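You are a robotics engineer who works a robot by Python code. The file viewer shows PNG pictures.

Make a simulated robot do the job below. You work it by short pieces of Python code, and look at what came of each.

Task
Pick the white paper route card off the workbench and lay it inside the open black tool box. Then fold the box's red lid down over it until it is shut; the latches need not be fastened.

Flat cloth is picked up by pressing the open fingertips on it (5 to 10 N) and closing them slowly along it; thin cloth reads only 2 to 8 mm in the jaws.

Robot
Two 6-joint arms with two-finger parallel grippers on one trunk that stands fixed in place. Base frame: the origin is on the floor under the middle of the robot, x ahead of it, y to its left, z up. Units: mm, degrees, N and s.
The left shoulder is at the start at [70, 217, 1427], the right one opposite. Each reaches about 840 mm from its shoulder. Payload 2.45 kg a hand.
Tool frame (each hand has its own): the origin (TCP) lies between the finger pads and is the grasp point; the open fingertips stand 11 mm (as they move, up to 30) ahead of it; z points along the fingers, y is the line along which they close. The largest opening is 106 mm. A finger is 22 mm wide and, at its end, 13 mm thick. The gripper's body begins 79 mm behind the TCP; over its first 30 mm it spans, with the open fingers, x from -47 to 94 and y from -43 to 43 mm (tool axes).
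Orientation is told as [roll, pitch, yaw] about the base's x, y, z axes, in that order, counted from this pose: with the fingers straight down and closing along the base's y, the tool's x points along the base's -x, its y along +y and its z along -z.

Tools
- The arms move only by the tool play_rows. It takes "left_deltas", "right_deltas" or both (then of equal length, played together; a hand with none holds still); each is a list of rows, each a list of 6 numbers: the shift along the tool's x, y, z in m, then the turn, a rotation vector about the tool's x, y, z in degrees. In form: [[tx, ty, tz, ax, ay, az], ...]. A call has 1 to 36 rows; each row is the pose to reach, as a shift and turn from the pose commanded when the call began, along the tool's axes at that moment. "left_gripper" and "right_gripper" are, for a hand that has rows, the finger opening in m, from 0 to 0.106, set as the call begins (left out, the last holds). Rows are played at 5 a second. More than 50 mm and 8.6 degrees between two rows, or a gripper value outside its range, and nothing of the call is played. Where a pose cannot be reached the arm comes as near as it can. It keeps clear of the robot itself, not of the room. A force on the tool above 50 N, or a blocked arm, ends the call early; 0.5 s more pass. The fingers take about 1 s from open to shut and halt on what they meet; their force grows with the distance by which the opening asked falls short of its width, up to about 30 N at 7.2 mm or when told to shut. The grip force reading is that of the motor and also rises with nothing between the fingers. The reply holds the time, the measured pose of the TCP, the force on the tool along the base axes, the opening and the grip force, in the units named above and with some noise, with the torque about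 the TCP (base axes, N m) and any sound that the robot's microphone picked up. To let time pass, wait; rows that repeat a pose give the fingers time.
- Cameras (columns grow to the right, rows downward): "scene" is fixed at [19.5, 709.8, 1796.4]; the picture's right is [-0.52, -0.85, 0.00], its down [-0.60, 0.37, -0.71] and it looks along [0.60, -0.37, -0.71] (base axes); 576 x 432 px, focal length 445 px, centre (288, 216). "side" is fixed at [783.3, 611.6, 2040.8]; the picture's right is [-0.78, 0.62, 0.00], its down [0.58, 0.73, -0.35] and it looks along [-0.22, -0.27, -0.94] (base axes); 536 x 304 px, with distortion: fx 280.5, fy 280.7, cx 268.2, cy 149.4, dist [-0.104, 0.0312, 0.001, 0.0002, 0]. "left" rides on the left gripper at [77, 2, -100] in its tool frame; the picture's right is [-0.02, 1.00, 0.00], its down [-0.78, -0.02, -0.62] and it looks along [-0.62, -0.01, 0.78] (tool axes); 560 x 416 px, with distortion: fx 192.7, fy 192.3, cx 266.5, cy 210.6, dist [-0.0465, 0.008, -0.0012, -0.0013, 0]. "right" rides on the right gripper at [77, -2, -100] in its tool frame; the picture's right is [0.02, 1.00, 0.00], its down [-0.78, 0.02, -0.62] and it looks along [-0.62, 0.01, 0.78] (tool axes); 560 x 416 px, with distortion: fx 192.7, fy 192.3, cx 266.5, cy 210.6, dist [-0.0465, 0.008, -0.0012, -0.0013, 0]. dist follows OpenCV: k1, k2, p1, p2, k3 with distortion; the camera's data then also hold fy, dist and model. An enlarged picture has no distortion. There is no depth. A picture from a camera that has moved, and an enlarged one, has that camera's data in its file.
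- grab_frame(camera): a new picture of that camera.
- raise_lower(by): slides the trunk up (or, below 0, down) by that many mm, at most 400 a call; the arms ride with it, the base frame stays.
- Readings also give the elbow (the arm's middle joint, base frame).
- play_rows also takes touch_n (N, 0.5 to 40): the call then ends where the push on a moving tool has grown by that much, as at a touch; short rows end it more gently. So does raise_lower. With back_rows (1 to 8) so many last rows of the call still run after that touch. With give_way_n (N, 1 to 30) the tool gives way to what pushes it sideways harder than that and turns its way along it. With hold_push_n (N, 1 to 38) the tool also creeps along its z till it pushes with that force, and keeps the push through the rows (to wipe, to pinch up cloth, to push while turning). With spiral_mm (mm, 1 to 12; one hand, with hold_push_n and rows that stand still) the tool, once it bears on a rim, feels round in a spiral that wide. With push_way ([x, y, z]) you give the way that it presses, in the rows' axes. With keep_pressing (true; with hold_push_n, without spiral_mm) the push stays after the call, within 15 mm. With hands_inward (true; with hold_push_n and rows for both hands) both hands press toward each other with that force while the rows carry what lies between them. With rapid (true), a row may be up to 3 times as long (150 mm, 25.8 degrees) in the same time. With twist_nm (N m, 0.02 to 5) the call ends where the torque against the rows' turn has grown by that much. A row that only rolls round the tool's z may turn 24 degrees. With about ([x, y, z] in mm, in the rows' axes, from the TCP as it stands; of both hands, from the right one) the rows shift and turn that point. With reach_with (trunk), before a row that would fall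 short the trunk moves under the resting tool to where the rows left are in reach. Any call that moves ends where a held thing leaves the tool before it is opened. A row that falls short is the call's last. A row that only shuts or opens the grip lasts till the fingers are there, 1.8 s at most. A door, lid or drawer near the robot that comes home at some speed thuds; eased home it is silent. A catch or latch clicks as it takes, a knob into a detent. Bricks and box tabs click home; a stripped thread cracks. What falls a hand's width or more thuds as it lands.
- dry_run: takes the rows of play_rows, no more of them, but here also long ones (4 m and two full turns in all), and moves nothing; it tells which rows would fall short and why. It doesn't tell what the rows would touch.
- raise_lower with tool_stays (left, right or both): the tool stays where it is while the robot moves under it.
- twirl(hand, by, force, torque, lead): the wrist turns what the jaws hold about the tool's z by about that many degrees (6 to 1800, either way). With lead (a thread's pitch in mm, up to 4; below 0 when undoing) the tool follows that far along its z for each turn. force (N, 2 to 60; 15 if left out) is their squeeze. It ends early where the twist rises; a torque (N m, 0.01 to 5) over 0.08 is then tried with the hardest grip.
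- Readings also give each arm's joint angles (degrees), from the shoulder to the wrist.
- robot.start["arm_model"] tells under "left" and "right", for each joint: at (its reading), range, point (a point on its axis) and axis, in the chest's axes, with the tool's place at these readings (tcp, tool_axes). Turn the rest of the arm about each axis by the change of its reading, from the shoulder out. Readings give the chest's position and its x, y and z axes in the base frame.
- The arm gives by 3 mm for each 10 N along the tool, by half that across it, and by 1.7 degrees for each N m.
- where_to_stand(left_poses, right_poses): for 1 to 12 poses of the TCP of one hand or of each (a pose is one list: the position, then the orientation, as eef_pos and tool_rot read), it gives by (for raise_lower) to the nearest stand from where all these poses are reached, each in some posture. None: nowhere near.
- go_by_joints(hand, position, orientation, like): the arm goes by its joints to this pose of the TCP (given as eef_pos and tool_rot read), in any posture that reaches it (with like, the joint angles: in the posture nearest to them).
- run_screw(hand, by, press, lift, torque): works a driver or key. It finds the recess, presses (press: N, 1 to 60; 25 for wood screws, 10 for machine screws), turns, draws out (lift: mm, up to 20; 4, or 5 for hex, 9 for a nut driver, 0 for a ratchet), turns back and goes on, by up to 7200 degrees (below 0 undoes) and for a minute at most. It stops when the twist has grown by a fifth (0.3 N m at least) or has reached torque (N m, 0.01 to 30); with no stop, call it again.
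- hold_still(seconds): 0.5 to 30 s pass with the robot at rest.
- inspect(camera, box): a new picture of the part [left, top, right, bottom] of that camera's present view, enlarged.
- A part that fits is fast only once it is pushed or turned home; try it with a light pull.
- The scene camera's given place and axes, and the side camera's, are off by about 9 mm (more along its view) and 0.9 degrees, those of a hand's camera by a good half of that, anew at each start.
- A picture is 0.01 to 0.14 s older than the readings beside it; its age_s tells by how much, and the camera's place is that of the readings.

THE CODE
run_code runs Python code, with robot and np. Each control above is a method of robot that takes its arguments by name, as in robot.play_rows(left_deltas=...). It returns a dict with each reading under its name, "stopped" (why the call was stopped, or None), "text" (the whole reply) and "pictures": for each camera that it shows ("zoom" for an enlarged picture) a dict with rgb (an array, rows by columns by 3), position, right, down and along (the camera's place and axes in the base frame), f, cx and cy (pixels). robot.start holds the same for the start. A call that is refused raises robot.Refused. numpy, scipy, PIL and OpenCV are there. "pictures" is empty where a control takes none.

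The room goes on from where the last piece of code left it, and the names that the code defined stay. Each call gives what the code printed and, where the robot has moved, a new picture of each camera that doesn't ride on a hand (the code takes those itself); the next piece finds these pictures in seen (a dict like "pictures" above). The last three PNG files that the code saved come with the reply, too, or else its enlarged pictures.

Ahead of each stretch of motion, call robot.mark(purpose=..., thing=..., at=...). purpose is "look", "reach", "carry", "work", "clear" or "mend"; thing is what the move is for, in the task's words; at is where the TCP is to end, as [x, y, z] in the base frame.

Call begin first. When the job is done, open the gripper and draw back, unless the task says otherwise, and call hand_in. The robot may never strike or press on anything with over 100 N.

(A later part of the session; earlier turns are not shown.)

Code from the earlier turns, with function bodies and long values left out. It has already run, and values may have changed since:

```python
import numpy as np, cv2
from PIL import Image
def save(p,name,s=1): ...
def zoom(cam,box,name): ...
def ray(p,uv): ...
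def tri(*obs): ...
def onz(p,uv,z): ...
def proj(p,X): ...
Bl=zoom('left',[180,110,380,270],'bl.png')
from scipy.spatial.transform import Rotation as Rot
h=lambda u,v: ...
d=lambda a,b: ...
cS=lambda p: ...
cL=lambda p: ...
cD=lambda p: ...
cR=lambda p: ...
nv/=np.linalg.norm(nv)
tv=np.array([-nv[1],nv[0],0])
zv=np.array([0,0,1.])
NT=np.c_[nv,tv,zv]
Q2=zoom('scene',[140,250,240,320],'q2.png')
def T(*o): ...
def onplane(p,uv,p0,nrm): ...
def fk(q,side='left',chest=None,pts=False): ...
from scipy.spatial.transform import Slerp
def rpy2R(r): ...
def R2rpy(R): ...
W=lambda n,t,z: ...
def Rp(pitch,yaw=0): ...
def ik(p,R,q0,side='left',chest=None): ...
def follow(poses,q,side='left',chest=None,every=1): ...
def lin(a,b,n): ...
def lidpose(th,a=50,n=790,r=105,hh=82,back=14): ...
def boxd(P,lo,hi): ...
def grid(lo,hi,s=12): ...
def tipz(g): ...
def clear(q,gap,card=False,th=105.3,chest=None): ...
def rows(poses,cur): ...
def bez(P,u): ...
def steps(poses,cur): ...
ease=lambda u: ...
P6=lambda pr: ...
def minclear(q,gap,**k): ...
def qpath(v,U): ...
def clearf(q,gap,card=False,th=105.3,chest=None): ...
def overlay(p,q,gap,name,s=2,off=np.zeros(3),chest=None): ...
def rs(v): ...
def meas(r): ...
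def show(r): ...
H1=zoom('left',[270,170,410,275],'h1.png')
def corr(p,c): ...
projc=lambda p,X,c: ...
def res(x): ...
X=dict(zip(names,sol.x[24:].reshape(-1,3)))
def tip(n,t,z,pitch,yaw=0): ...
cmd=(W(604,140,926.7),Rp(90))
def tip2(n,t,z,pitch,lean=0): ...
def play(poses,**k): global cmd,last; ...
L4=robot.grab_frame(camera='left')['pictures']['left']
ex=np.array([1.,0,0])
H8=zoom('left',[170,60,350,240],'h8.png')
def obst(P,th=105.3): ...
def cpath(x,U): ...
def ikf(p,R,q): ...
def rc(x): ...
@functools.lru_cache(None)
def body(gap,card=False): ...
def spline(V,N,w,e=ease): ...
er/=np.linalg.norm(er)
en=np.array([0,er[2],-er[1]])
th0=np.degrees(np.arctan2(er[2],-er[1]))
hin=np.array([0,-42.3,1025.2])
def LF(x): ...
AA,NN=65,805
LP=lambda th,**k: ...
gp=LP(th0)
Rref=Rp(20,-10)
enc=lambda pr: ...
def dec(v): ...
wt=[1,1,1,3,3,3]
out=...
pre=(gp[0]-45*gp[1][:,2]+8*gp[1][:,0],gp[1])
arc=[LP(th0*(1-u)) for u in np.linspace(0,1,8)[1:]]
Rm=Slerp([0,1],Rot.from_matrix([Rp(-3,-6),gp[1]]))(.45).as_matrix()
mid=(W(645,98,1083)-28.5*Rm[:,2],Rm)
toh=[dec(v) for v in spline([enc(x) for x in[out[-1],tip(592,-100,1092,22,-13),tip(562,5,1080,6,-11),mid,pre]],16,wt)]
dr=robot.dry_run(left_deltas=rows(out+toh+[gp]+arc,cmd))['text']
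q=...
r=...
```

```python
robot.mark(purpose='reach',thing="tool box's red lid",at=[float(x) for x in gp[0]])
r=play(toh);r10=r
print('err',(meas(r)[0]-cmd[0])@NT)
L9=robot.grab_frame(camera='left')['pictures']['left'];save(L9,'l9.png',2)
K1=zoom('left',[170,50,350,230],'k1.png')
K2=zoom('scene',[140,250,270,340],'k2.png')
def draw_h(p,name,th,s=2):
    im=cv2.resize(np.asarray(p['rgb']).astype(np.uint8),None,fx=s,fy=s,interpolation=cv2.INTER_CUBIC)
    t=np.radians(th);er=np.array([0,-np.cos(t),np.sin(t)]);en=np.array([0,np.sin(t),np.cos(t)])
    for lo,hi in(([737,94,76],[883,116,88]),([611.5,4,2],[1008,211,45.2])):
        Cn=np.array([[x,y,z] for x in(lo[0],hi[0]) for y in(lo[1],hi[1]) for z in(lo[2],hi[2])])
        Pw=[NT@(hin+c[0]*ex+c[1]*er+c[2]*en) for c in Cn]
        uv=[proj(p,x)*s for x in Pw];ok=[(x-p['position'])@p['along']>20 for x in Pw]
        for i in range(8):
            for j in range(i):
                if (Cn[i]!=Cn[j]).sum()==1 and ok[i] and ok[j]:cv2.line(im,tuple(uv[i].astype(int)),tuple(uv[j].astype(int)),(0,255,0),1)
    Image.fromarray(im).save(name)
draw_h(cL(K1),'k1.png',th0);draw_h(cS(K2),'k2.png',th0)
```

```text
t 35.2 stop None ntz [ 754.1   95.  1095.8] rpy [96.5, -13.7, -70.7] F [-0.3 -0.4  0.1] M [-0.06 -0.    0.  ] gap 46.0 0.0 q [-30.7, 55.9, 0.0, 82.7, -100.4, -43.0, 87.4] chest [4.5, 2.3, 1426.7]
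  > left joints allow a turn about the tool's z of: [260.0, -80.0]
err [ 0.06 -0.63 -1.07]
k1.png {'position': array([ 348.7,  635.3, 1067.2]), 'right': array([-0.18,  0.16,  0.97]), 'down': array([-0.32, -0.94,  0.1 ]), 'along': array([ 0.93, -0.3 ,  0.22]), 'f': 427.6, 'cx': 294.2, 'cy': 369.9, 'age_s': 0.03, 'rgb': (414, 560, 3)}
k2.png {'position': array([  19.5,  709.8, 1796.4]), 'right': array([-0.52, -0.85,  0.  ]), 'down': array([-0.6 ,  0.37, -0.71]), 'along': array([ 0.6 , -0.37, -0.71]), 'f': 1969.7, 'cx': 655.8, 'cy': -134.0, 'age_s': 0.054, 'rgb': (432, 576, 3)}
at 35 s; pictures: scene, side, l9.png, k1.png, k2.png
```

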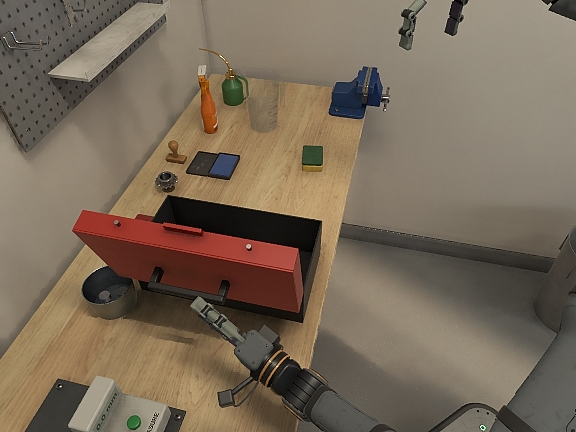

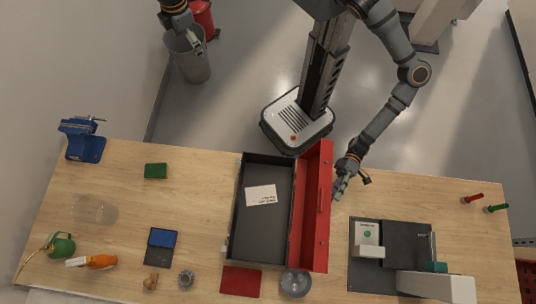

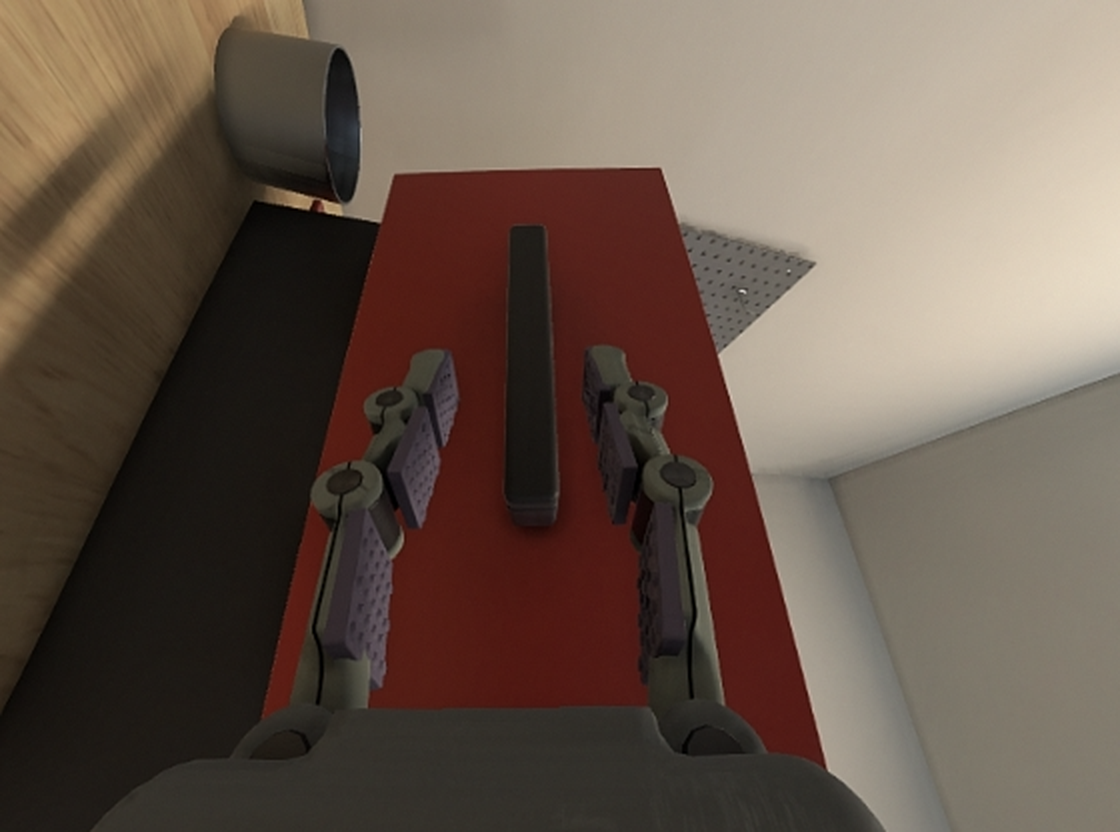

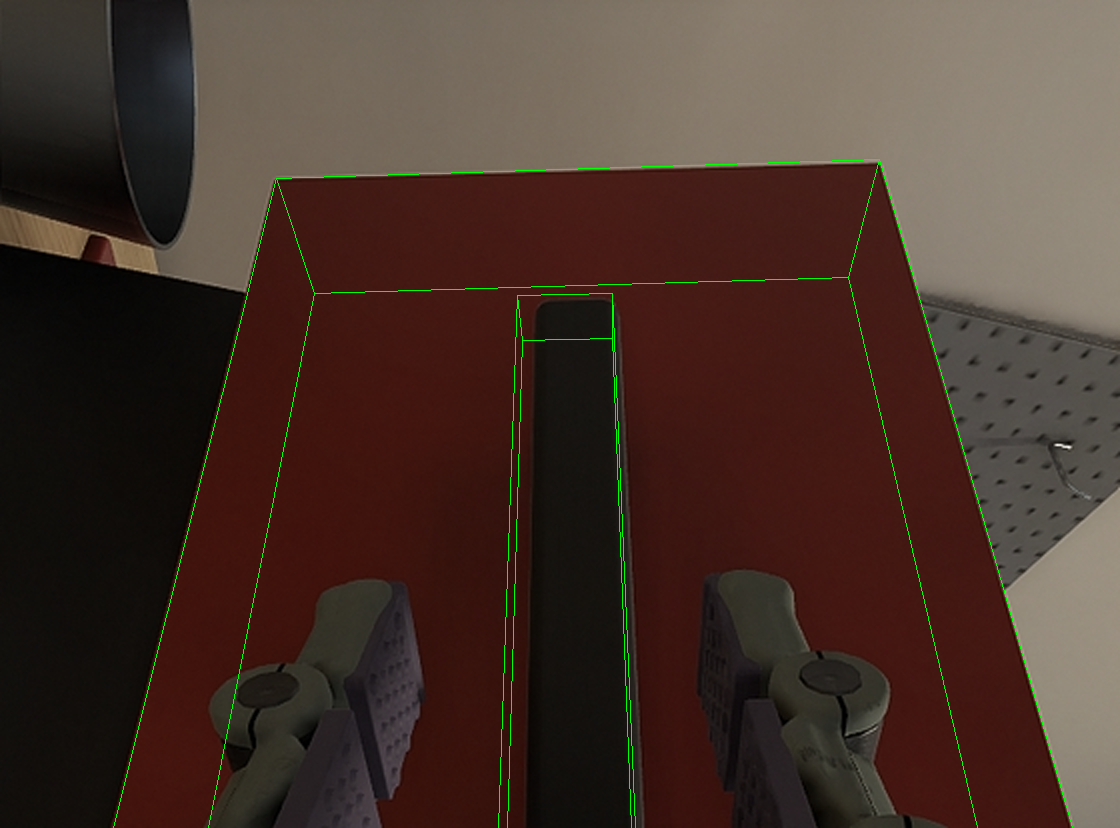

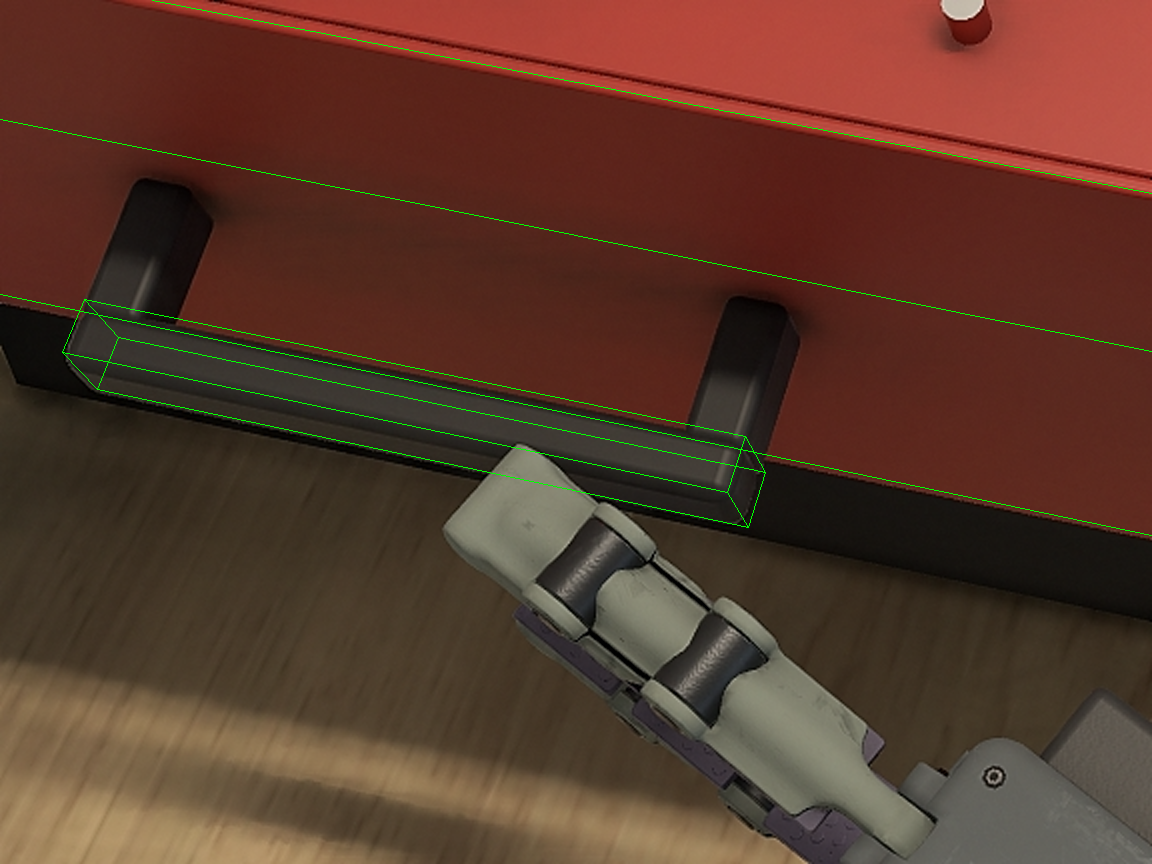

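```python
LP=lambda th,**k:lidpose(th,AA,NN,r=107.7,back=15,**k)
gp=LP(th0)
r=play([(pre[0]+(gp[0]-pre[0])*u,gp[1]) for u in ease(np.linspace(0,1,5))[1:]])
e=meas(r)[0]-cmd[0];print('err',e@NT,gp[1].T@e)
if not r['stopped'] and np.linalg.norm(r['left_ft_force'])<3:
    r=play([cmd]*2,left_gripper=0.0);r11=r
    e=meas(r)[0]-cmd[0];print('err',e@NT,gp[1].T@e)
K3=zoom('left',[170,70,350,250],'k3.png');K4=zoom('scene',[140,250,270,340],'k4.png')
draw_h(cL(K3),'k3.png',th0);draw_h(cS(K4),'k4.png',th0)
arc1=[LP(th0-(th0-3)*u) for u in ease(np.linspace(0,1,27))[1:]]
print(steps(arc1,cmd),robot.dry_run(left_deltas=rows(arc1+[LP(-1)],cmd))['text'])
q=np.array(r['left_joint angles'])
for (p,R),u in zip(arc1,ease(np.linspace(0,1,27))[1:]):
    q,e=ik(p,R,q);print(q.round(0),round(e,1),clear(q,20,th=th0-(th0-3)*u))
```

```text
t 36.6 stop None ntz [ 793.    69.9 1107.8] rpy [96.6, -13.9, -70.8] F [ 0.3 -0.4 -0.3] M [0.01 0.03 0.01] gap 46.0 0.0 q [-19.4, 52.2, 0.0, 77.1, -106.8, -34.8, 89.1] chest [4.7, 2.2, 1426.7]
  > left joints allow a turn about the tool's z of: [260.0, -80.0]
err [ 1.59 -1.08  1.51] [-0.63  1.18  2.04]
t 37.8 stop None ntz [ 793.3   71.2 1106.7] rpy [96.3, -13.8, -70.7] F [-1.4 -0.6  0.4] M [-0.01 -0.06  0.07] gap 19.9 29.9 q [-19.5, 52.3, 0.0, 77.1, -106.6, -34.5, 89.0] chest [4.7, 2.2, 1426.7]
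  > left joints allow a turn about the tool's z of: [260.0, -80.0]
err [1.87 0.19 0.41] [0.86 0.44 1.66]
k3.png {'position': array([ 393.6,  646.8, 1078.2]), 'right': array([-0.18,  0.17,  0.97]), 'down': array([-0.33, -0.94,  0.1 ]), 'along': array([ 0.93, -0.3 ,  0.22]), 'f': 430.5, 'cx': 294.4, 'cy': 324.0, 'age_s': 0.036, 'rgb': (414, 560, 3)}
k4.png {'position': array([  19.5,  709.8, 1796.4]), 'right': array([-0.52, -0.85,  0.  ]), 'down': array([-0.6 ,  0.37, -0.71]), 'along': array([ 0.6 , -0.37, -0.71]), 'f': 1969.7, 'cx': 655.8, 'cy': -134.0, 'age_s': 0.06, 'rgb': (432, 576, 3)}
(np.float64(12.619289524376768), np.float64(5.192427117085497)) every row is in reach
[ -19.   53.    0.   78. -106.  -33.   87.] 0.0 {'lid': (19, 52), 'hdl': (-4, 55), 'box': (104, 134), 'bench': (147, 130), 'gauge': (75, 129)}
[ -20.   54.    0.   79. -102.  -33.   82.] 0.0 {'lid': (19, 52), 'hdl': (-4, 55), 'box': (104, 134), 'bench': (154, 137), 'gauge': (83, 133)}
[-21.  56.   0.  81. -97. -32.  77.] 0.0 {'lid': (19, 52), 'hdl': (-4, 55), 'box': (104, 134), 'bench': (163, 147), 'gauge': (93, 139)}
[-22.  58.   0.  84. -92. -31.  70.] 0.0 {'lid': (19, 52), 'hdl': (-4, 55), 'box': (104, 134), 'bench': (173, 157), 'gauge': (104, 146)}
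[-23.  60.   0.  86. -85. -30.  62.] 0.0 {'lid': (19, 52), 'hdl': (-4, 55), 'box': (104, 134), 'bench': (184, 169), 'gauge': (117, 154)}
[-24.  62.   0.  88. -78. -30.  53.] 0.0 {'lid': (19, 52), 'hdl': (-4, 55), 'box': (104, 134), 'bench': (192, 180), 'gauge': (132, 163)}
[-24.  64.   0.  90. -70. -29.  43.] 0.0 {'lid': (19, 52), 'hdl': (-4, 55), 'box': (104, 134), 'bench': (198, 191), 'gauge': (149, 174)}
[-24.  65.   0.  93. -61. -29.  31.] 0.0 {'lid': (19, 52), 'hdl': (-4, 55), 'box': (104, 134), 'bench': (203, 202), 'gauge': (166, 185)}
[-23.  66.   0.  95. -52. -28.  18.] 0.0 {'lid': (19, 52), 'hdl': (-4, 55), 'box': (103, 134), 'bench': (208, 213), 'gauge': (179, 197)}
[-20.  65.   0.  96. -42. -28.   3.] 0.0 {'lid': (19, 52), 'hdl': (-4, 55), 'box': (103, 133), 'bench': (213, 223), 'gauge': (192, 210)}
[-17.  63.   0.  97. -32. -29. -14.] 0.0 {'lid': (19, 52), 'hdl': (-4, 55), 'box': (103, 133), 'bench': (217, 232), 'gauge': (206, 223)}
[-14.  60.   0.  98. -22. -30. -31.] 0.0 {'lid': (19, 52), 'hdl': (-4, 55), 'box': (103, 133), 'bench': (221, 239), 'gauge': (220, 237)}
[ -9.  57.   0.  99. -15. -33. -48.] 0.0 {'lid': (19, 52), 'hdl': (-4, 55), 'box': (103, 133), 'bench': (224, 246), 'gauge': (234, 250)}
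[ -5.  52.   0.  99. -10. -36. -62.] 0.0 {'lid': (19, 52), 'hdl': (-4, 55), 'box': (102, 133), 'bench': (225, 251), 'gauge': (248, 263)}
[ -1.  48.   0.  98.  -7. -40. -74.] 0.0 {'lid': (19, 52), 'hdl': (-4, 55), 'box': (102, 132), 'bench': (227, 254), 'gauge': (262, 276)}
[  2.  43.   0.  98.  -7. -43. -85.] 0.0 {'lid': (19, 52), 'hdl': (-4, 55), 'box': (102, 132), 'bench': (227, 256), 'gauge': (275, 288)}
[  6.  38.   0.  97.  -8. -46. -93.] 0.0 {'lid': (19, 52), 'hdl': (-4, 55), 'box': (101, 132), 'bench': (226, 257), 'gauge': (287, 299)}
[   9.   34.    0.   95.  -11.  -49. -100.] 0.0 {'lid': (19, 52), 'hdl': (-4, 55), 'box': (101, 131), 'bench': (223, 256), 'gauge': (296, 309)}
[  11.   30.    0.   93.  -13.  -51. -106.] 0.0 {'lid': (19, 52), 'hdl': (-4, 55), 'box': (100, 131), 'bench': (220, 254), 'gauge': (303, 319)}
[  13.   27.    0.   91.  -16.  -52. -111.] 0.0 {'lid': (19, 52), 'hdl': (-4, 55), 'box': (100, 128), 'bench': (216, 251), 'gauge': (309, 327)}
[  15.   24.    0.   89.  -20.  -53. -115.] 0.0 {'lid': (19, 52), 'hdl': (-4, 55), 'box': (99, 125), 'bench': (212, 247), 'gauge': (313, 335)}
[  17.   22.    0.   87.  -23.  -54. -118.] 0.0 {'lid': (19, 52), 'hdl': (-4, 55), 'box': (99, 121), 'bench': (208, 243), 'gauge': (318, 342)}
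[  18.   20.    0.   85.  -25.  -54. -121.] 0.0 {'lid': (19, 52), 'hdl': (-4, 55), 'box': (99, 117), 'bench': (204, 239), 'gauge': (321, 347)}
[  19.   18.    0.   84.  -28.  -54. -123.] 0.0 {'lid': (19, 52), 'hdl': (-4, 55), 'box': (98, 113), 'bench': (200, 235), 'gauge': (324, 352)}
[  20.   17.    0.   82.  -30.  -55. -124.] 0.0 {'lid': (19, 52), 'hdl': (-4, 55), 'box': (98, 109), 'bench': (197, 232), 'gauge': (326, 355)}
[  21.   16.    0.   81.  -32.  -55. -125.] 0.0 {'lid': (19, 52), 'hdl': (-4, 55), 'box': (98, 107), 'bench': (195, 229), 'gauge': (328, 358)}
at 38 s; pictures: scene, side, k3.png, k4.png
```

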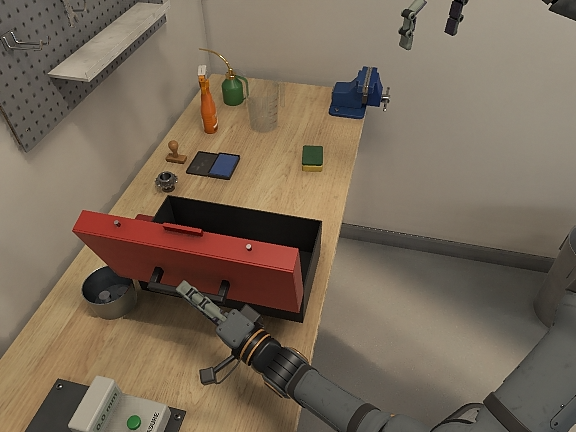

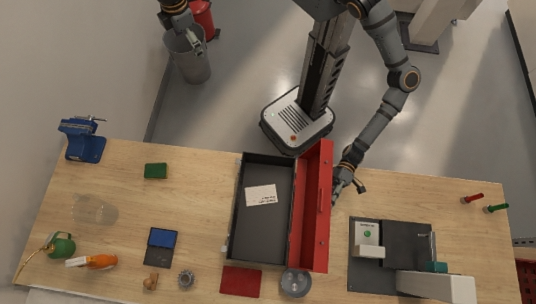

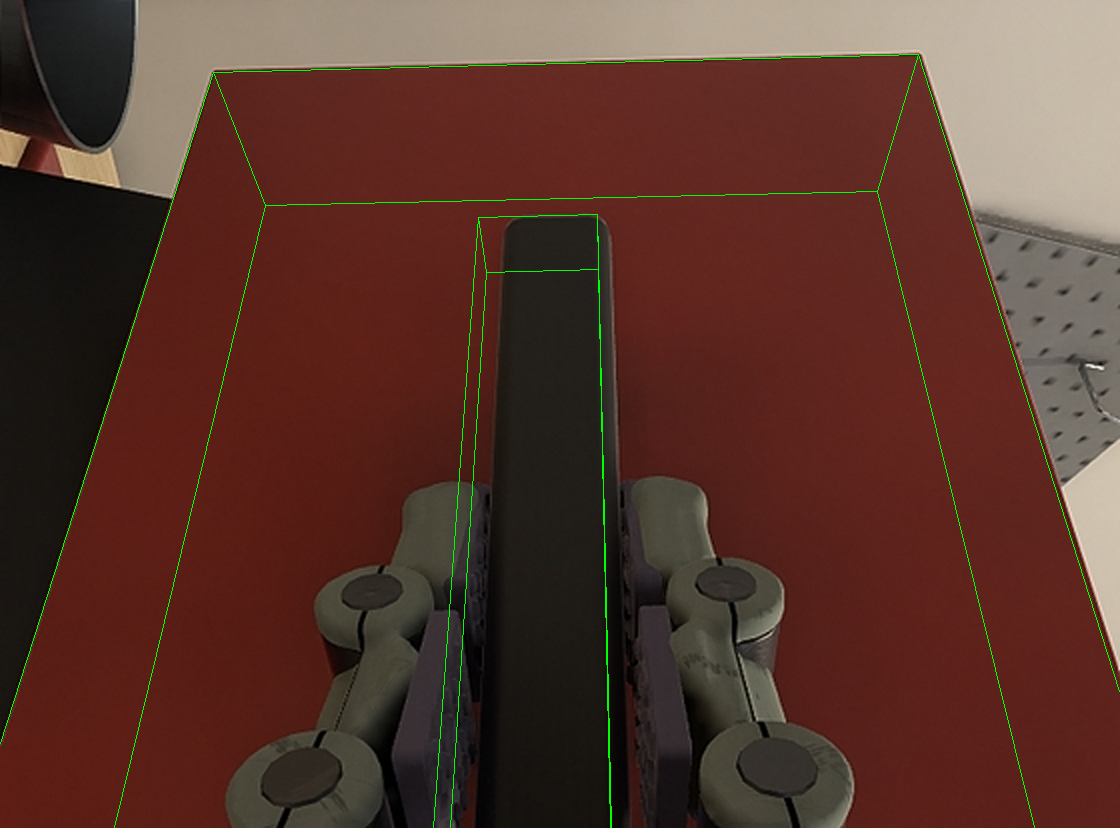

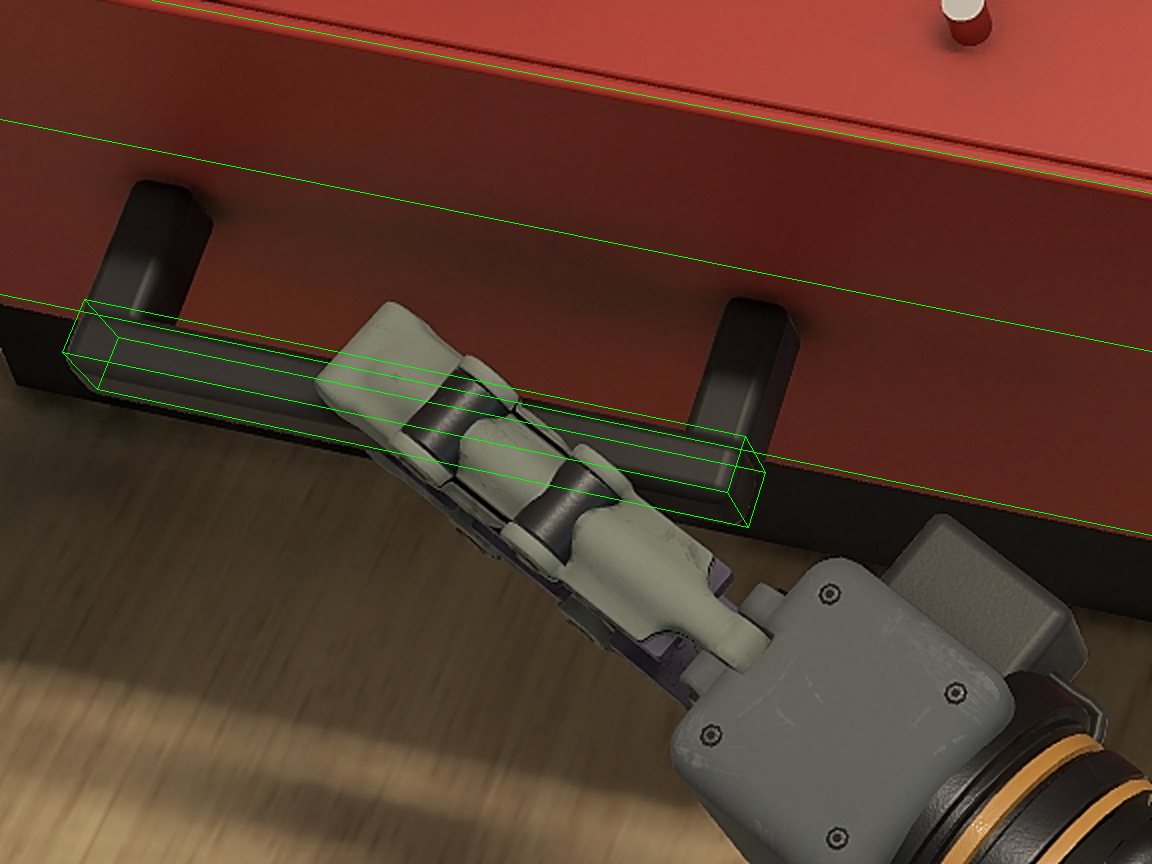

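```python
arc1=[LP(th0-(th0-4)*u) for u in ease(np.linspace(0,1,31))[1:]]
robot.mark(purpose='work',thing="tool box's red lid",at=[float(x) for x in LP(0)[0]])
r=play(arc1);r12=r
e=meas(r)[0]-cmd[0];print('err',e@NT)
K5=zoom('right',[325,10,560,220],'k5.png');K6=zoom('scene',[110,150,350,330],'k6.png')
save(K5,'k5.png',2);draw_h(cS(K6),'k6.png',4)
```

```text
t 44.3 stop None ntz [ 793.  -144.9 1119.7] rpy [9.8, 64.4, -125.9] F [ 1.6 -0.1 -8.2] M [-0.21  0.23 -0.04] gap 19.9 29.7 q [19.9, 16.5, 0.0, 83.4, -30.4, -55.7, -124.3] chest [7.4, 4.2, 1427.9]
  > left joints allow a turn about the tool's z of: [40.0, -290.0]
err [ 1.61 -1.37 -1.14]
k5.png {'position': array([ 532.3,   27.9, 1523.8]), 'right': array([-0.02,  1.  , -0.  ]), 'down': array([0.79, 0.02, 0.62]), 'along': array([ 0.62,  0.01, -0.79]), 'f': 354.5, 'cx': -27.2, 'cy': 393.6, 'age_s': 0.039, 'rgb': (414, 560, 3)}
k6.png {'position': array([  19.5,  709.8, 1796.4]), 'right': array([-0.52, -0.85,  0.  ]), 'down': array([-0.6 ,  0.37, -0.71]), 'along': array([ 0.6 , -0.37, -0.71]), 'f': 1066.9, 'cx': 427.2, 'cy': 158.4, 'age_s': 0.057, 'rgb': (432, 576, 3)}
at 44 s; pictures: scene, side, k5.png, k6.png
```

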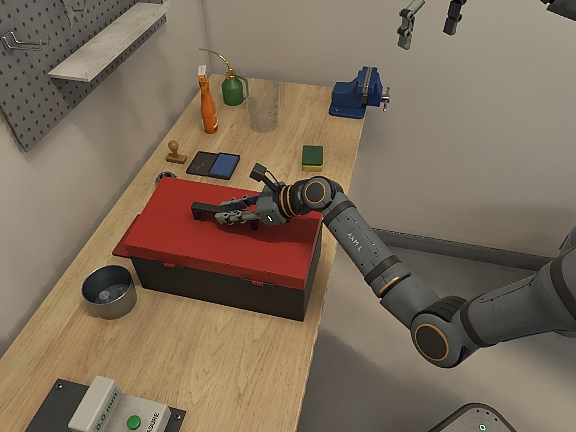

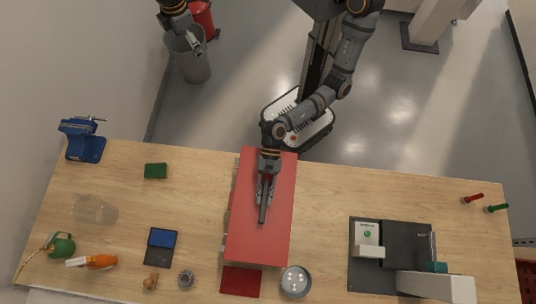

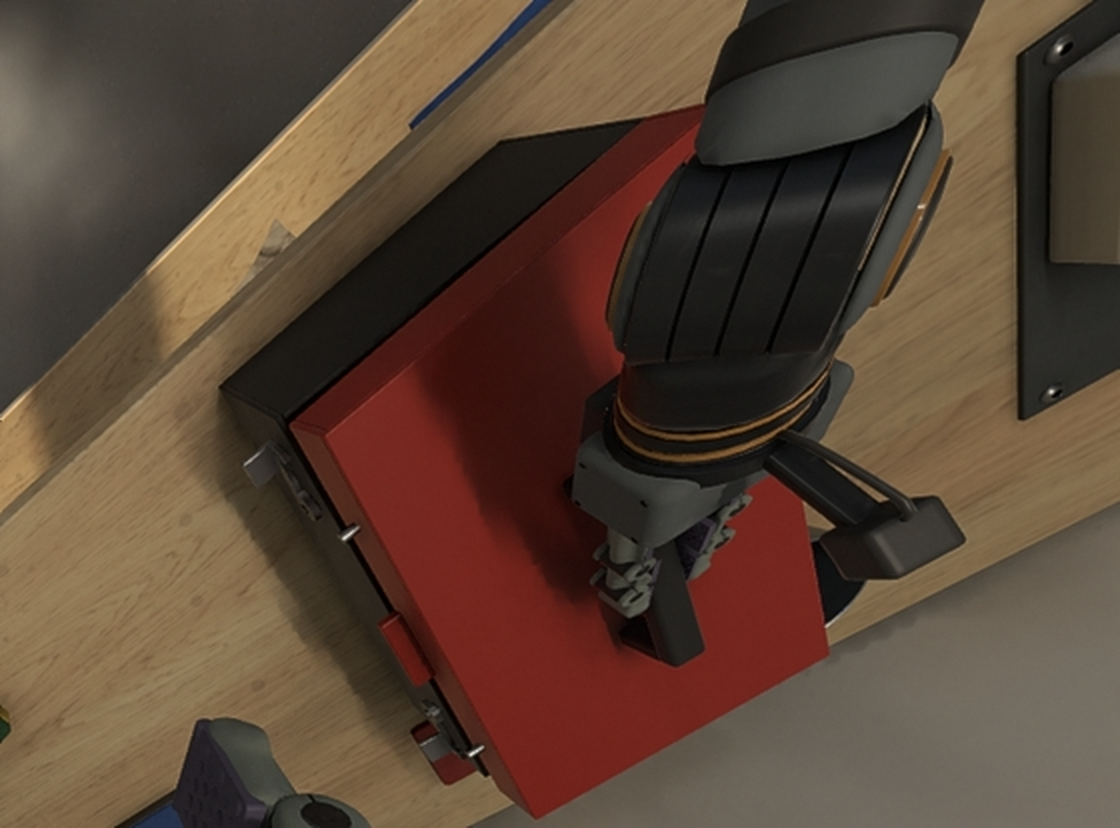

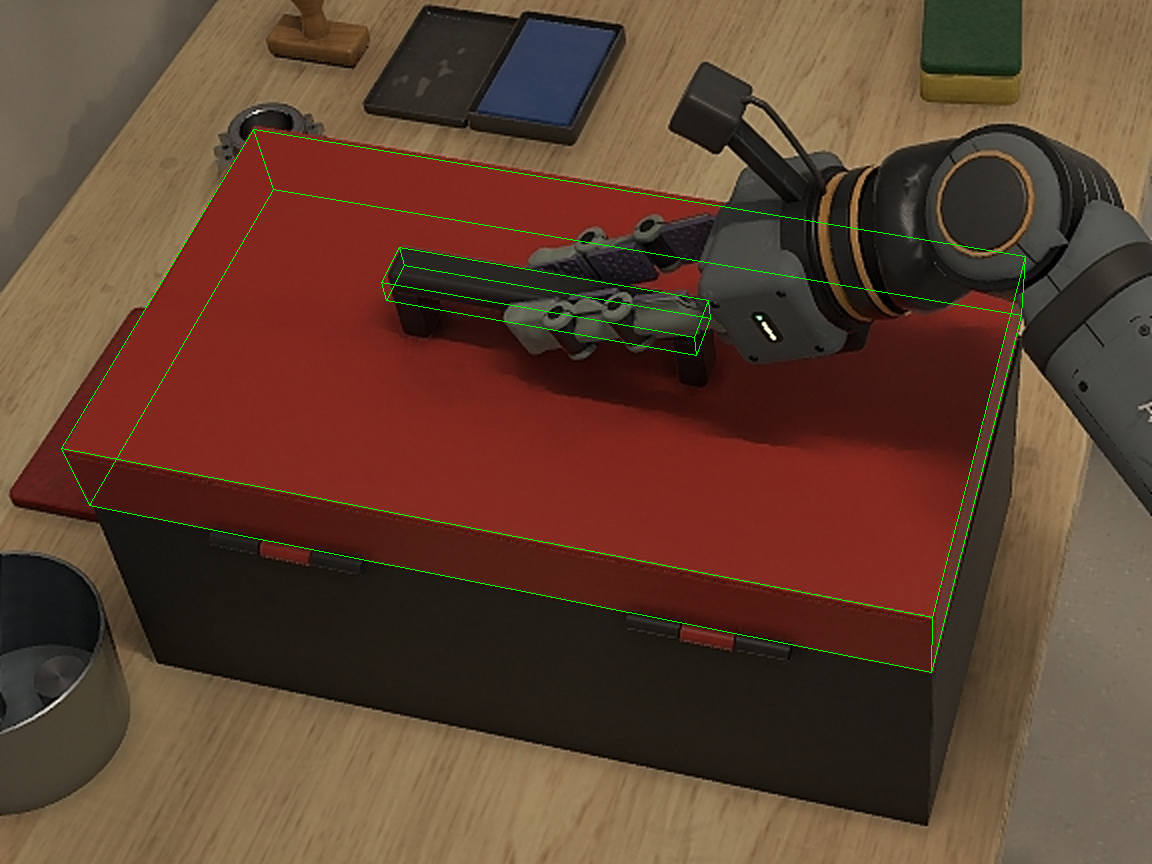

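```python
r=play([LP(t) for t in(2.8,1.7,0.8,0,-.7,-1.4,-2.1,-2.8)],touch_n=8);r13=r
print((LP(0)[0]@NT))
K7=zoom('right',[345,70,465,200],'k7.png');save(K7,'k7.png',2)
K8=zoom('scene',[110,150,350,330],'k8.png');draw_h(cS(K8),'k8.png',0)
```

```text
t 46.8 stop stopped in row 8 (left hand): the force on the tool changed by as much as was asked; the commanded pose now lies on the row's line, as far along as the tool got ntz [ 793.4 -152.2 1111.3] rpy [-3.3, 64.7, -138.0] F [ 0.9  1.9 -4.1] M [-0.16  0.05  0.14] gap 19.9 29.8 q [22.3, 13.5, 0.0, 79.0, -35.9, -55.8, -127.2] chest [7.6, 2.3, 1427.4]
  > left joints allow a turn about the tool's z of: [40.0, -300.0]
  > stopped in row 8 (left hand): the force on the tool changed by as much as was asked; the commanded pose now lies on the row's line, as far along as the tool got
[ 791.41 -150.   1113.54]
k7.png {'position': array([ 531.1,   28.5, 1522.2]), 'right': array([-0.02,  1.  , -0.  ]), 'down': array([0.79, 0.02, 0.62]), 'along': array([ 0.62,  0.01, -0.79]), 'f': 575.4, 'cx': -153.9, 'cy': 445.5, 'age_s': 0.035, 'rgb': (414, 560, 3)}
k8.png {'position': array([  19.5,  709.8, 1796.4]), 'right': array([-0.52, -0.85,  0.  ]), 'down': array([-0.6 ,  0.37, -0.71]), 'along': array([ 0.6 , -0.37, -0.71]), 'f': 1066.9, 'cx': 427.2, 'cy': 158.4, 'age_s': 0.086, 'rgb': (432, 576, 3)}
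at 47 s; pictures: scene, side, k7.png, k8.png
```

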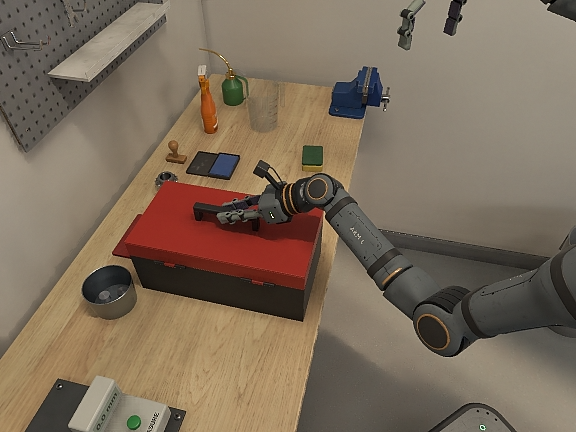

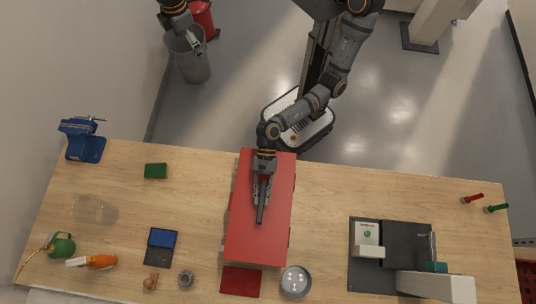

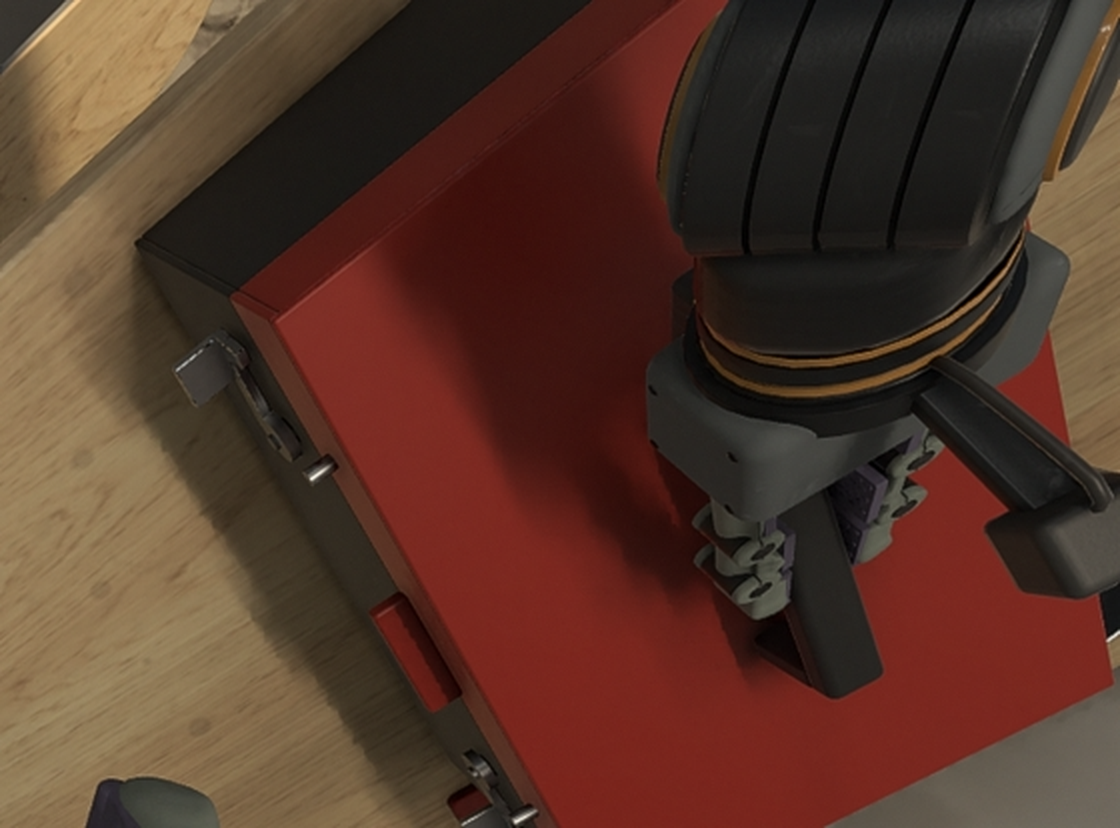

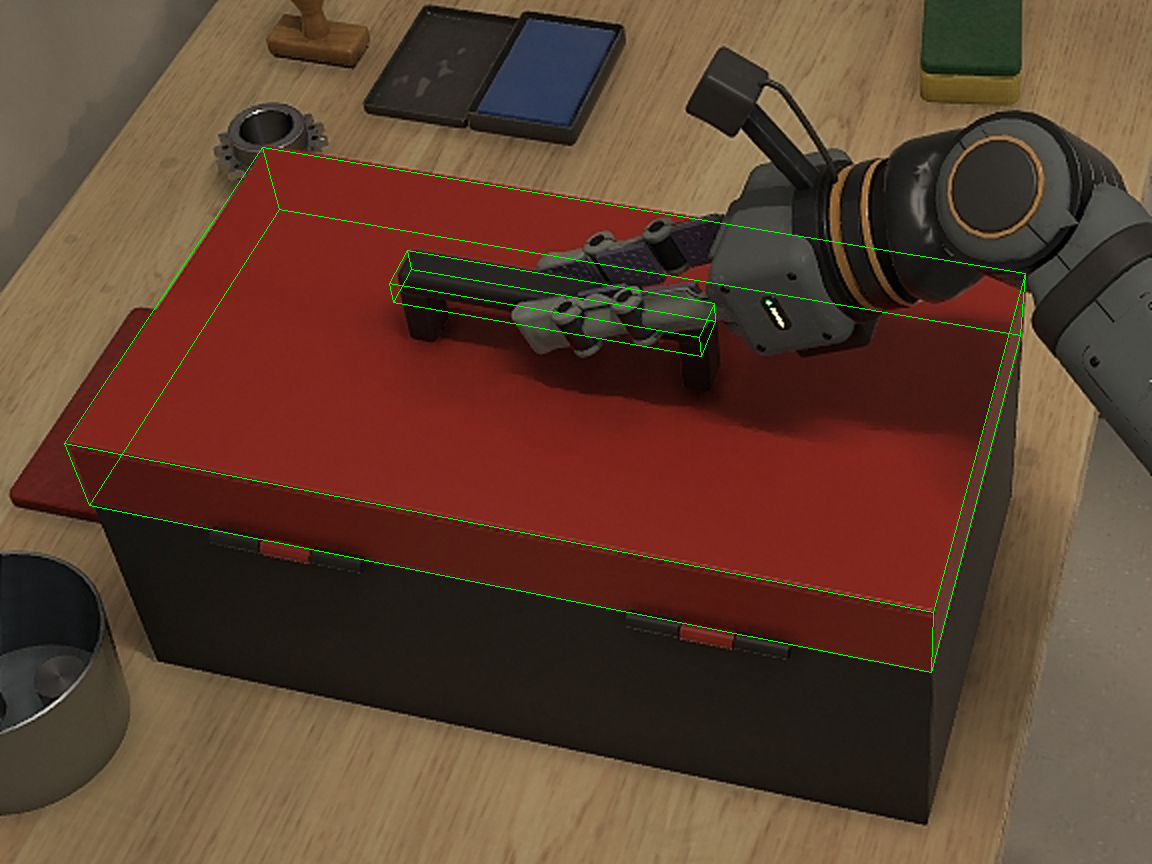

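```python
p0,R0_=cmd
end=(p0-105*nv+115*zv+25*tv,Rot.from_rotvec(tv*np.radians(8)).as_matrix()@R0_)
sl=Slerp([0,1],Rot.from_matrix([R0_,end[1]]))
back=[(bez([p0,p0-35*nv+55*zv,end[0]],u),sl(u).as_matrix()) for u in np.clip(ease(np.linspace(0,1,8))[1:],0,1)]
dr=robot.dry_run(left_deltas=rows(back,cmd))['text'];print(dr)
if dr.startswith('every'):
    robot.mark(purpose='clear',thing="tool box's red lid",at=[float(x) for x in end[0]])
    r=play([cmd],left_gripper=0.06)
    if r['left_finger_gap']>45:r=play(back)
K9=zoom('right',[325,10,560,220],'k9.png');save(K9,'k9.png',2)
K10=zoom('scene',[270,200,350,325],'k10.png');save(K10,'k10.png',2)
K11=zoom('side',[190,125,360,295],'k11.png');draw_h(cD(K11),'k11.png',0)
```

```text
every row is in reach
t 48.7 stop None ntz [ 791.9 -153.7 1111.6] rpy [-4.4, 64.7, -139.0] F [-0.3  0.4 -0.3] M [-0.02  0.01 -0.02] gap 59.4 0.2 q [22.1, 13.7, 0.0, 79.0, -35.7, -55.6, -127.7] chest [6.6, 1.6, 1426.8]
  > left joints allow a turn about the tool's z of: [40.0, -300.0]
t 50.8 stop None ntz [ 682.8 -131.5 1224.1] rpy [-3.8, 56.8, -138.5] F [ 0.1  0.2 -0.5] M [-0.    0.04 -0.01] gap 59.4 0.0 q [17.0, 12.4, 0.0, 114.2, -26.3, -88.0, -145.1] chest [6.2, 1.3, 1426.8]
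  > left joints allow a turn about the tool's z of: [20.0, -310.0]
k9.png {'position': array([ 529.1,   26.3, 1521.1]), 'right': array([-0.02,  1.  , -0.  ]), 'down': array([0.78, 0.02, 0.62]), 'along': array([ 0.62,  0.01, -0.78]), 'f': 354.5, 'cx': -27.2, 'cy': 393.6, 'age_s': 0.054, 'rgb': (414, 560, 3)}
k10.png {'position': array([  19.5,  709.8, 1796.4]), 'right': array([-0.52, -0.85,  0.  ]), 'down': array([-0.6 ,  0.37, -0.71]), 'along': array([ 0.6 , -0.37, -0.71]), 'f': 1536.4, 'cx': 212.0, 'cy': 55.3, 'age_s': 0.038, 'rgb': (432, 576, 3)}
k11.png {'position': array([ 783.3,  611.6, 2040.8]), 'right': array([-0.78,  0.62,  0.  ]), 'down': array([ 0.58,  0.73, -0.35]), 'along': array([-0.22, -0.27, -0.94]), 'f': 489.6, 'cx': 255.5, 'cy': 43.1, 'age_s': 0.057, 'rgb': (306, 536, 3)}
at 51 s; pictures: scene, side, k9.png, k10.png, k11.png
```

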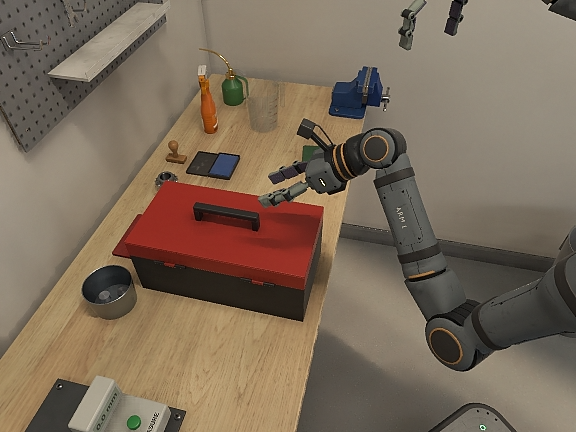

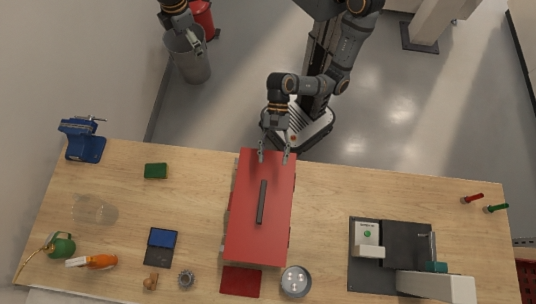

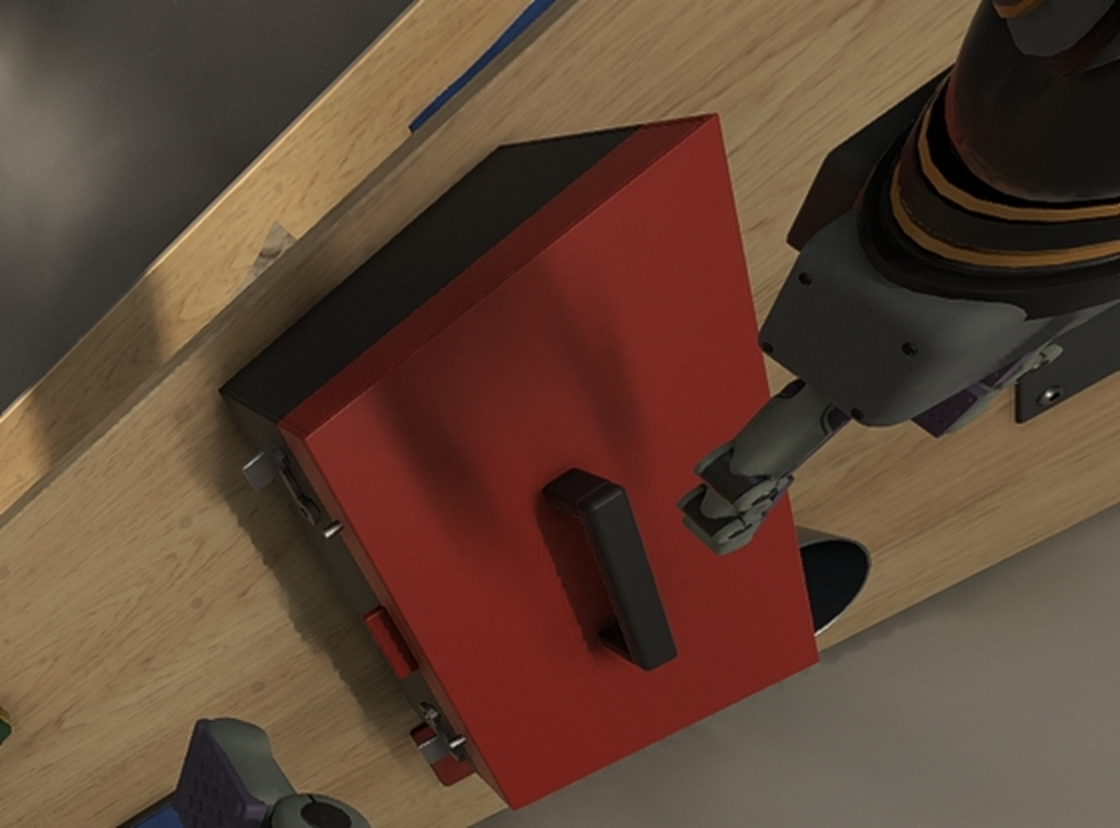

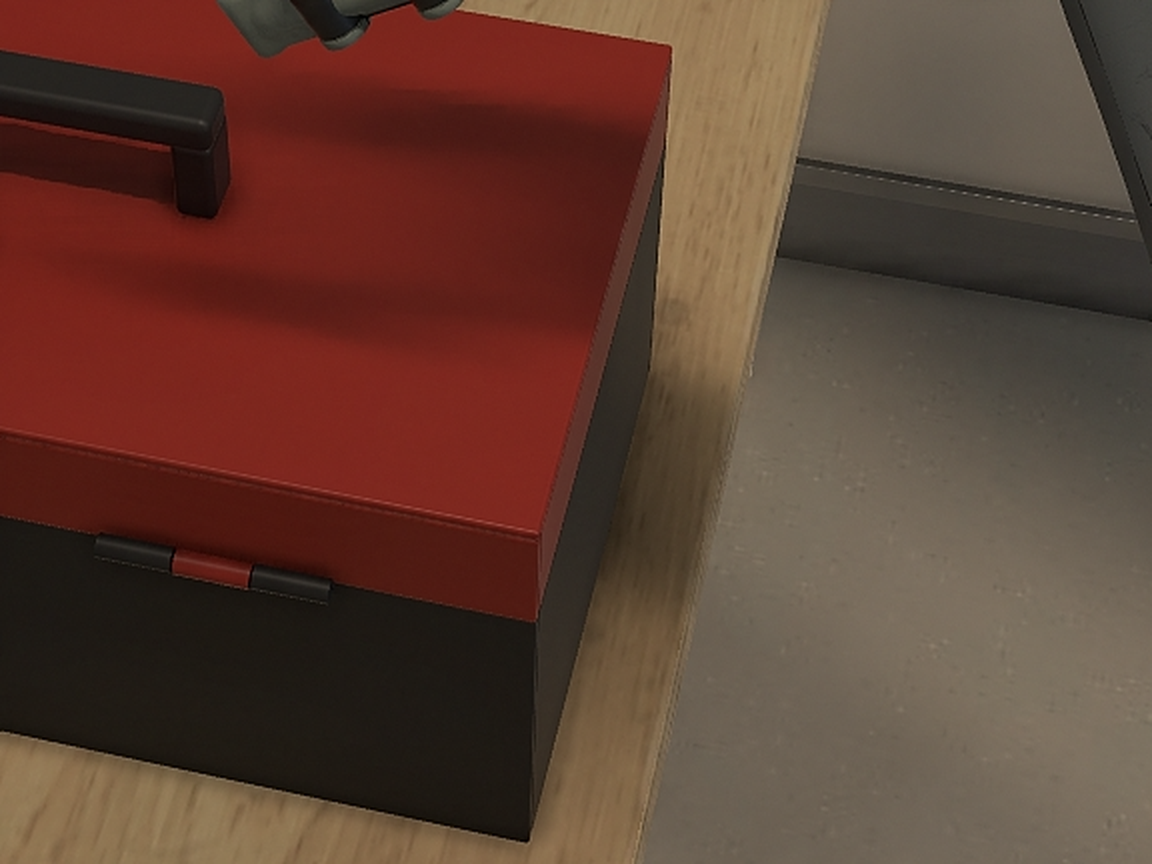

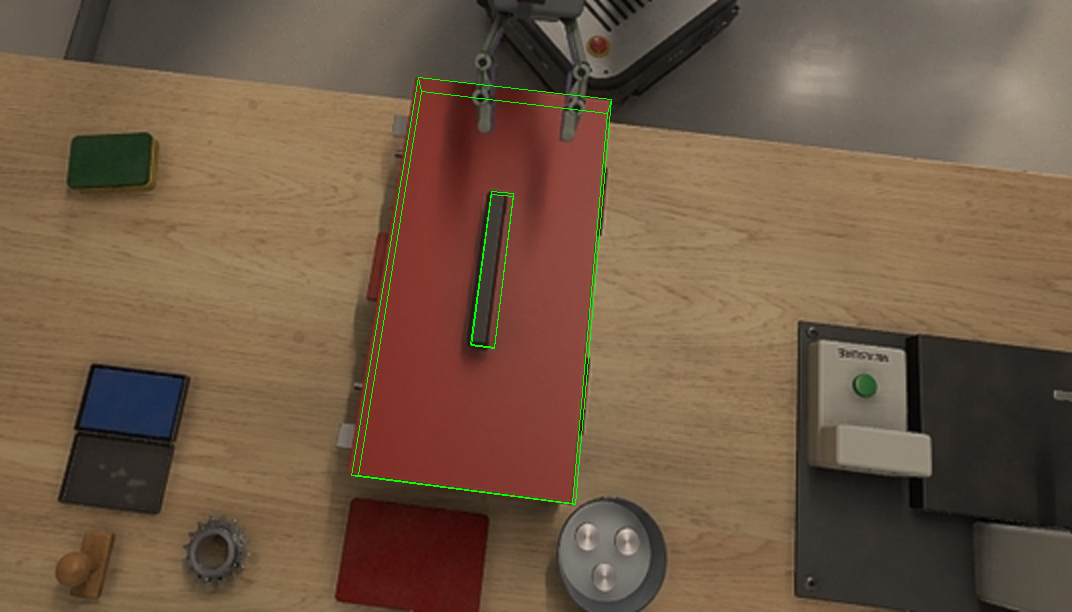

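Request:
hand_in()

```text
Handed in.
```

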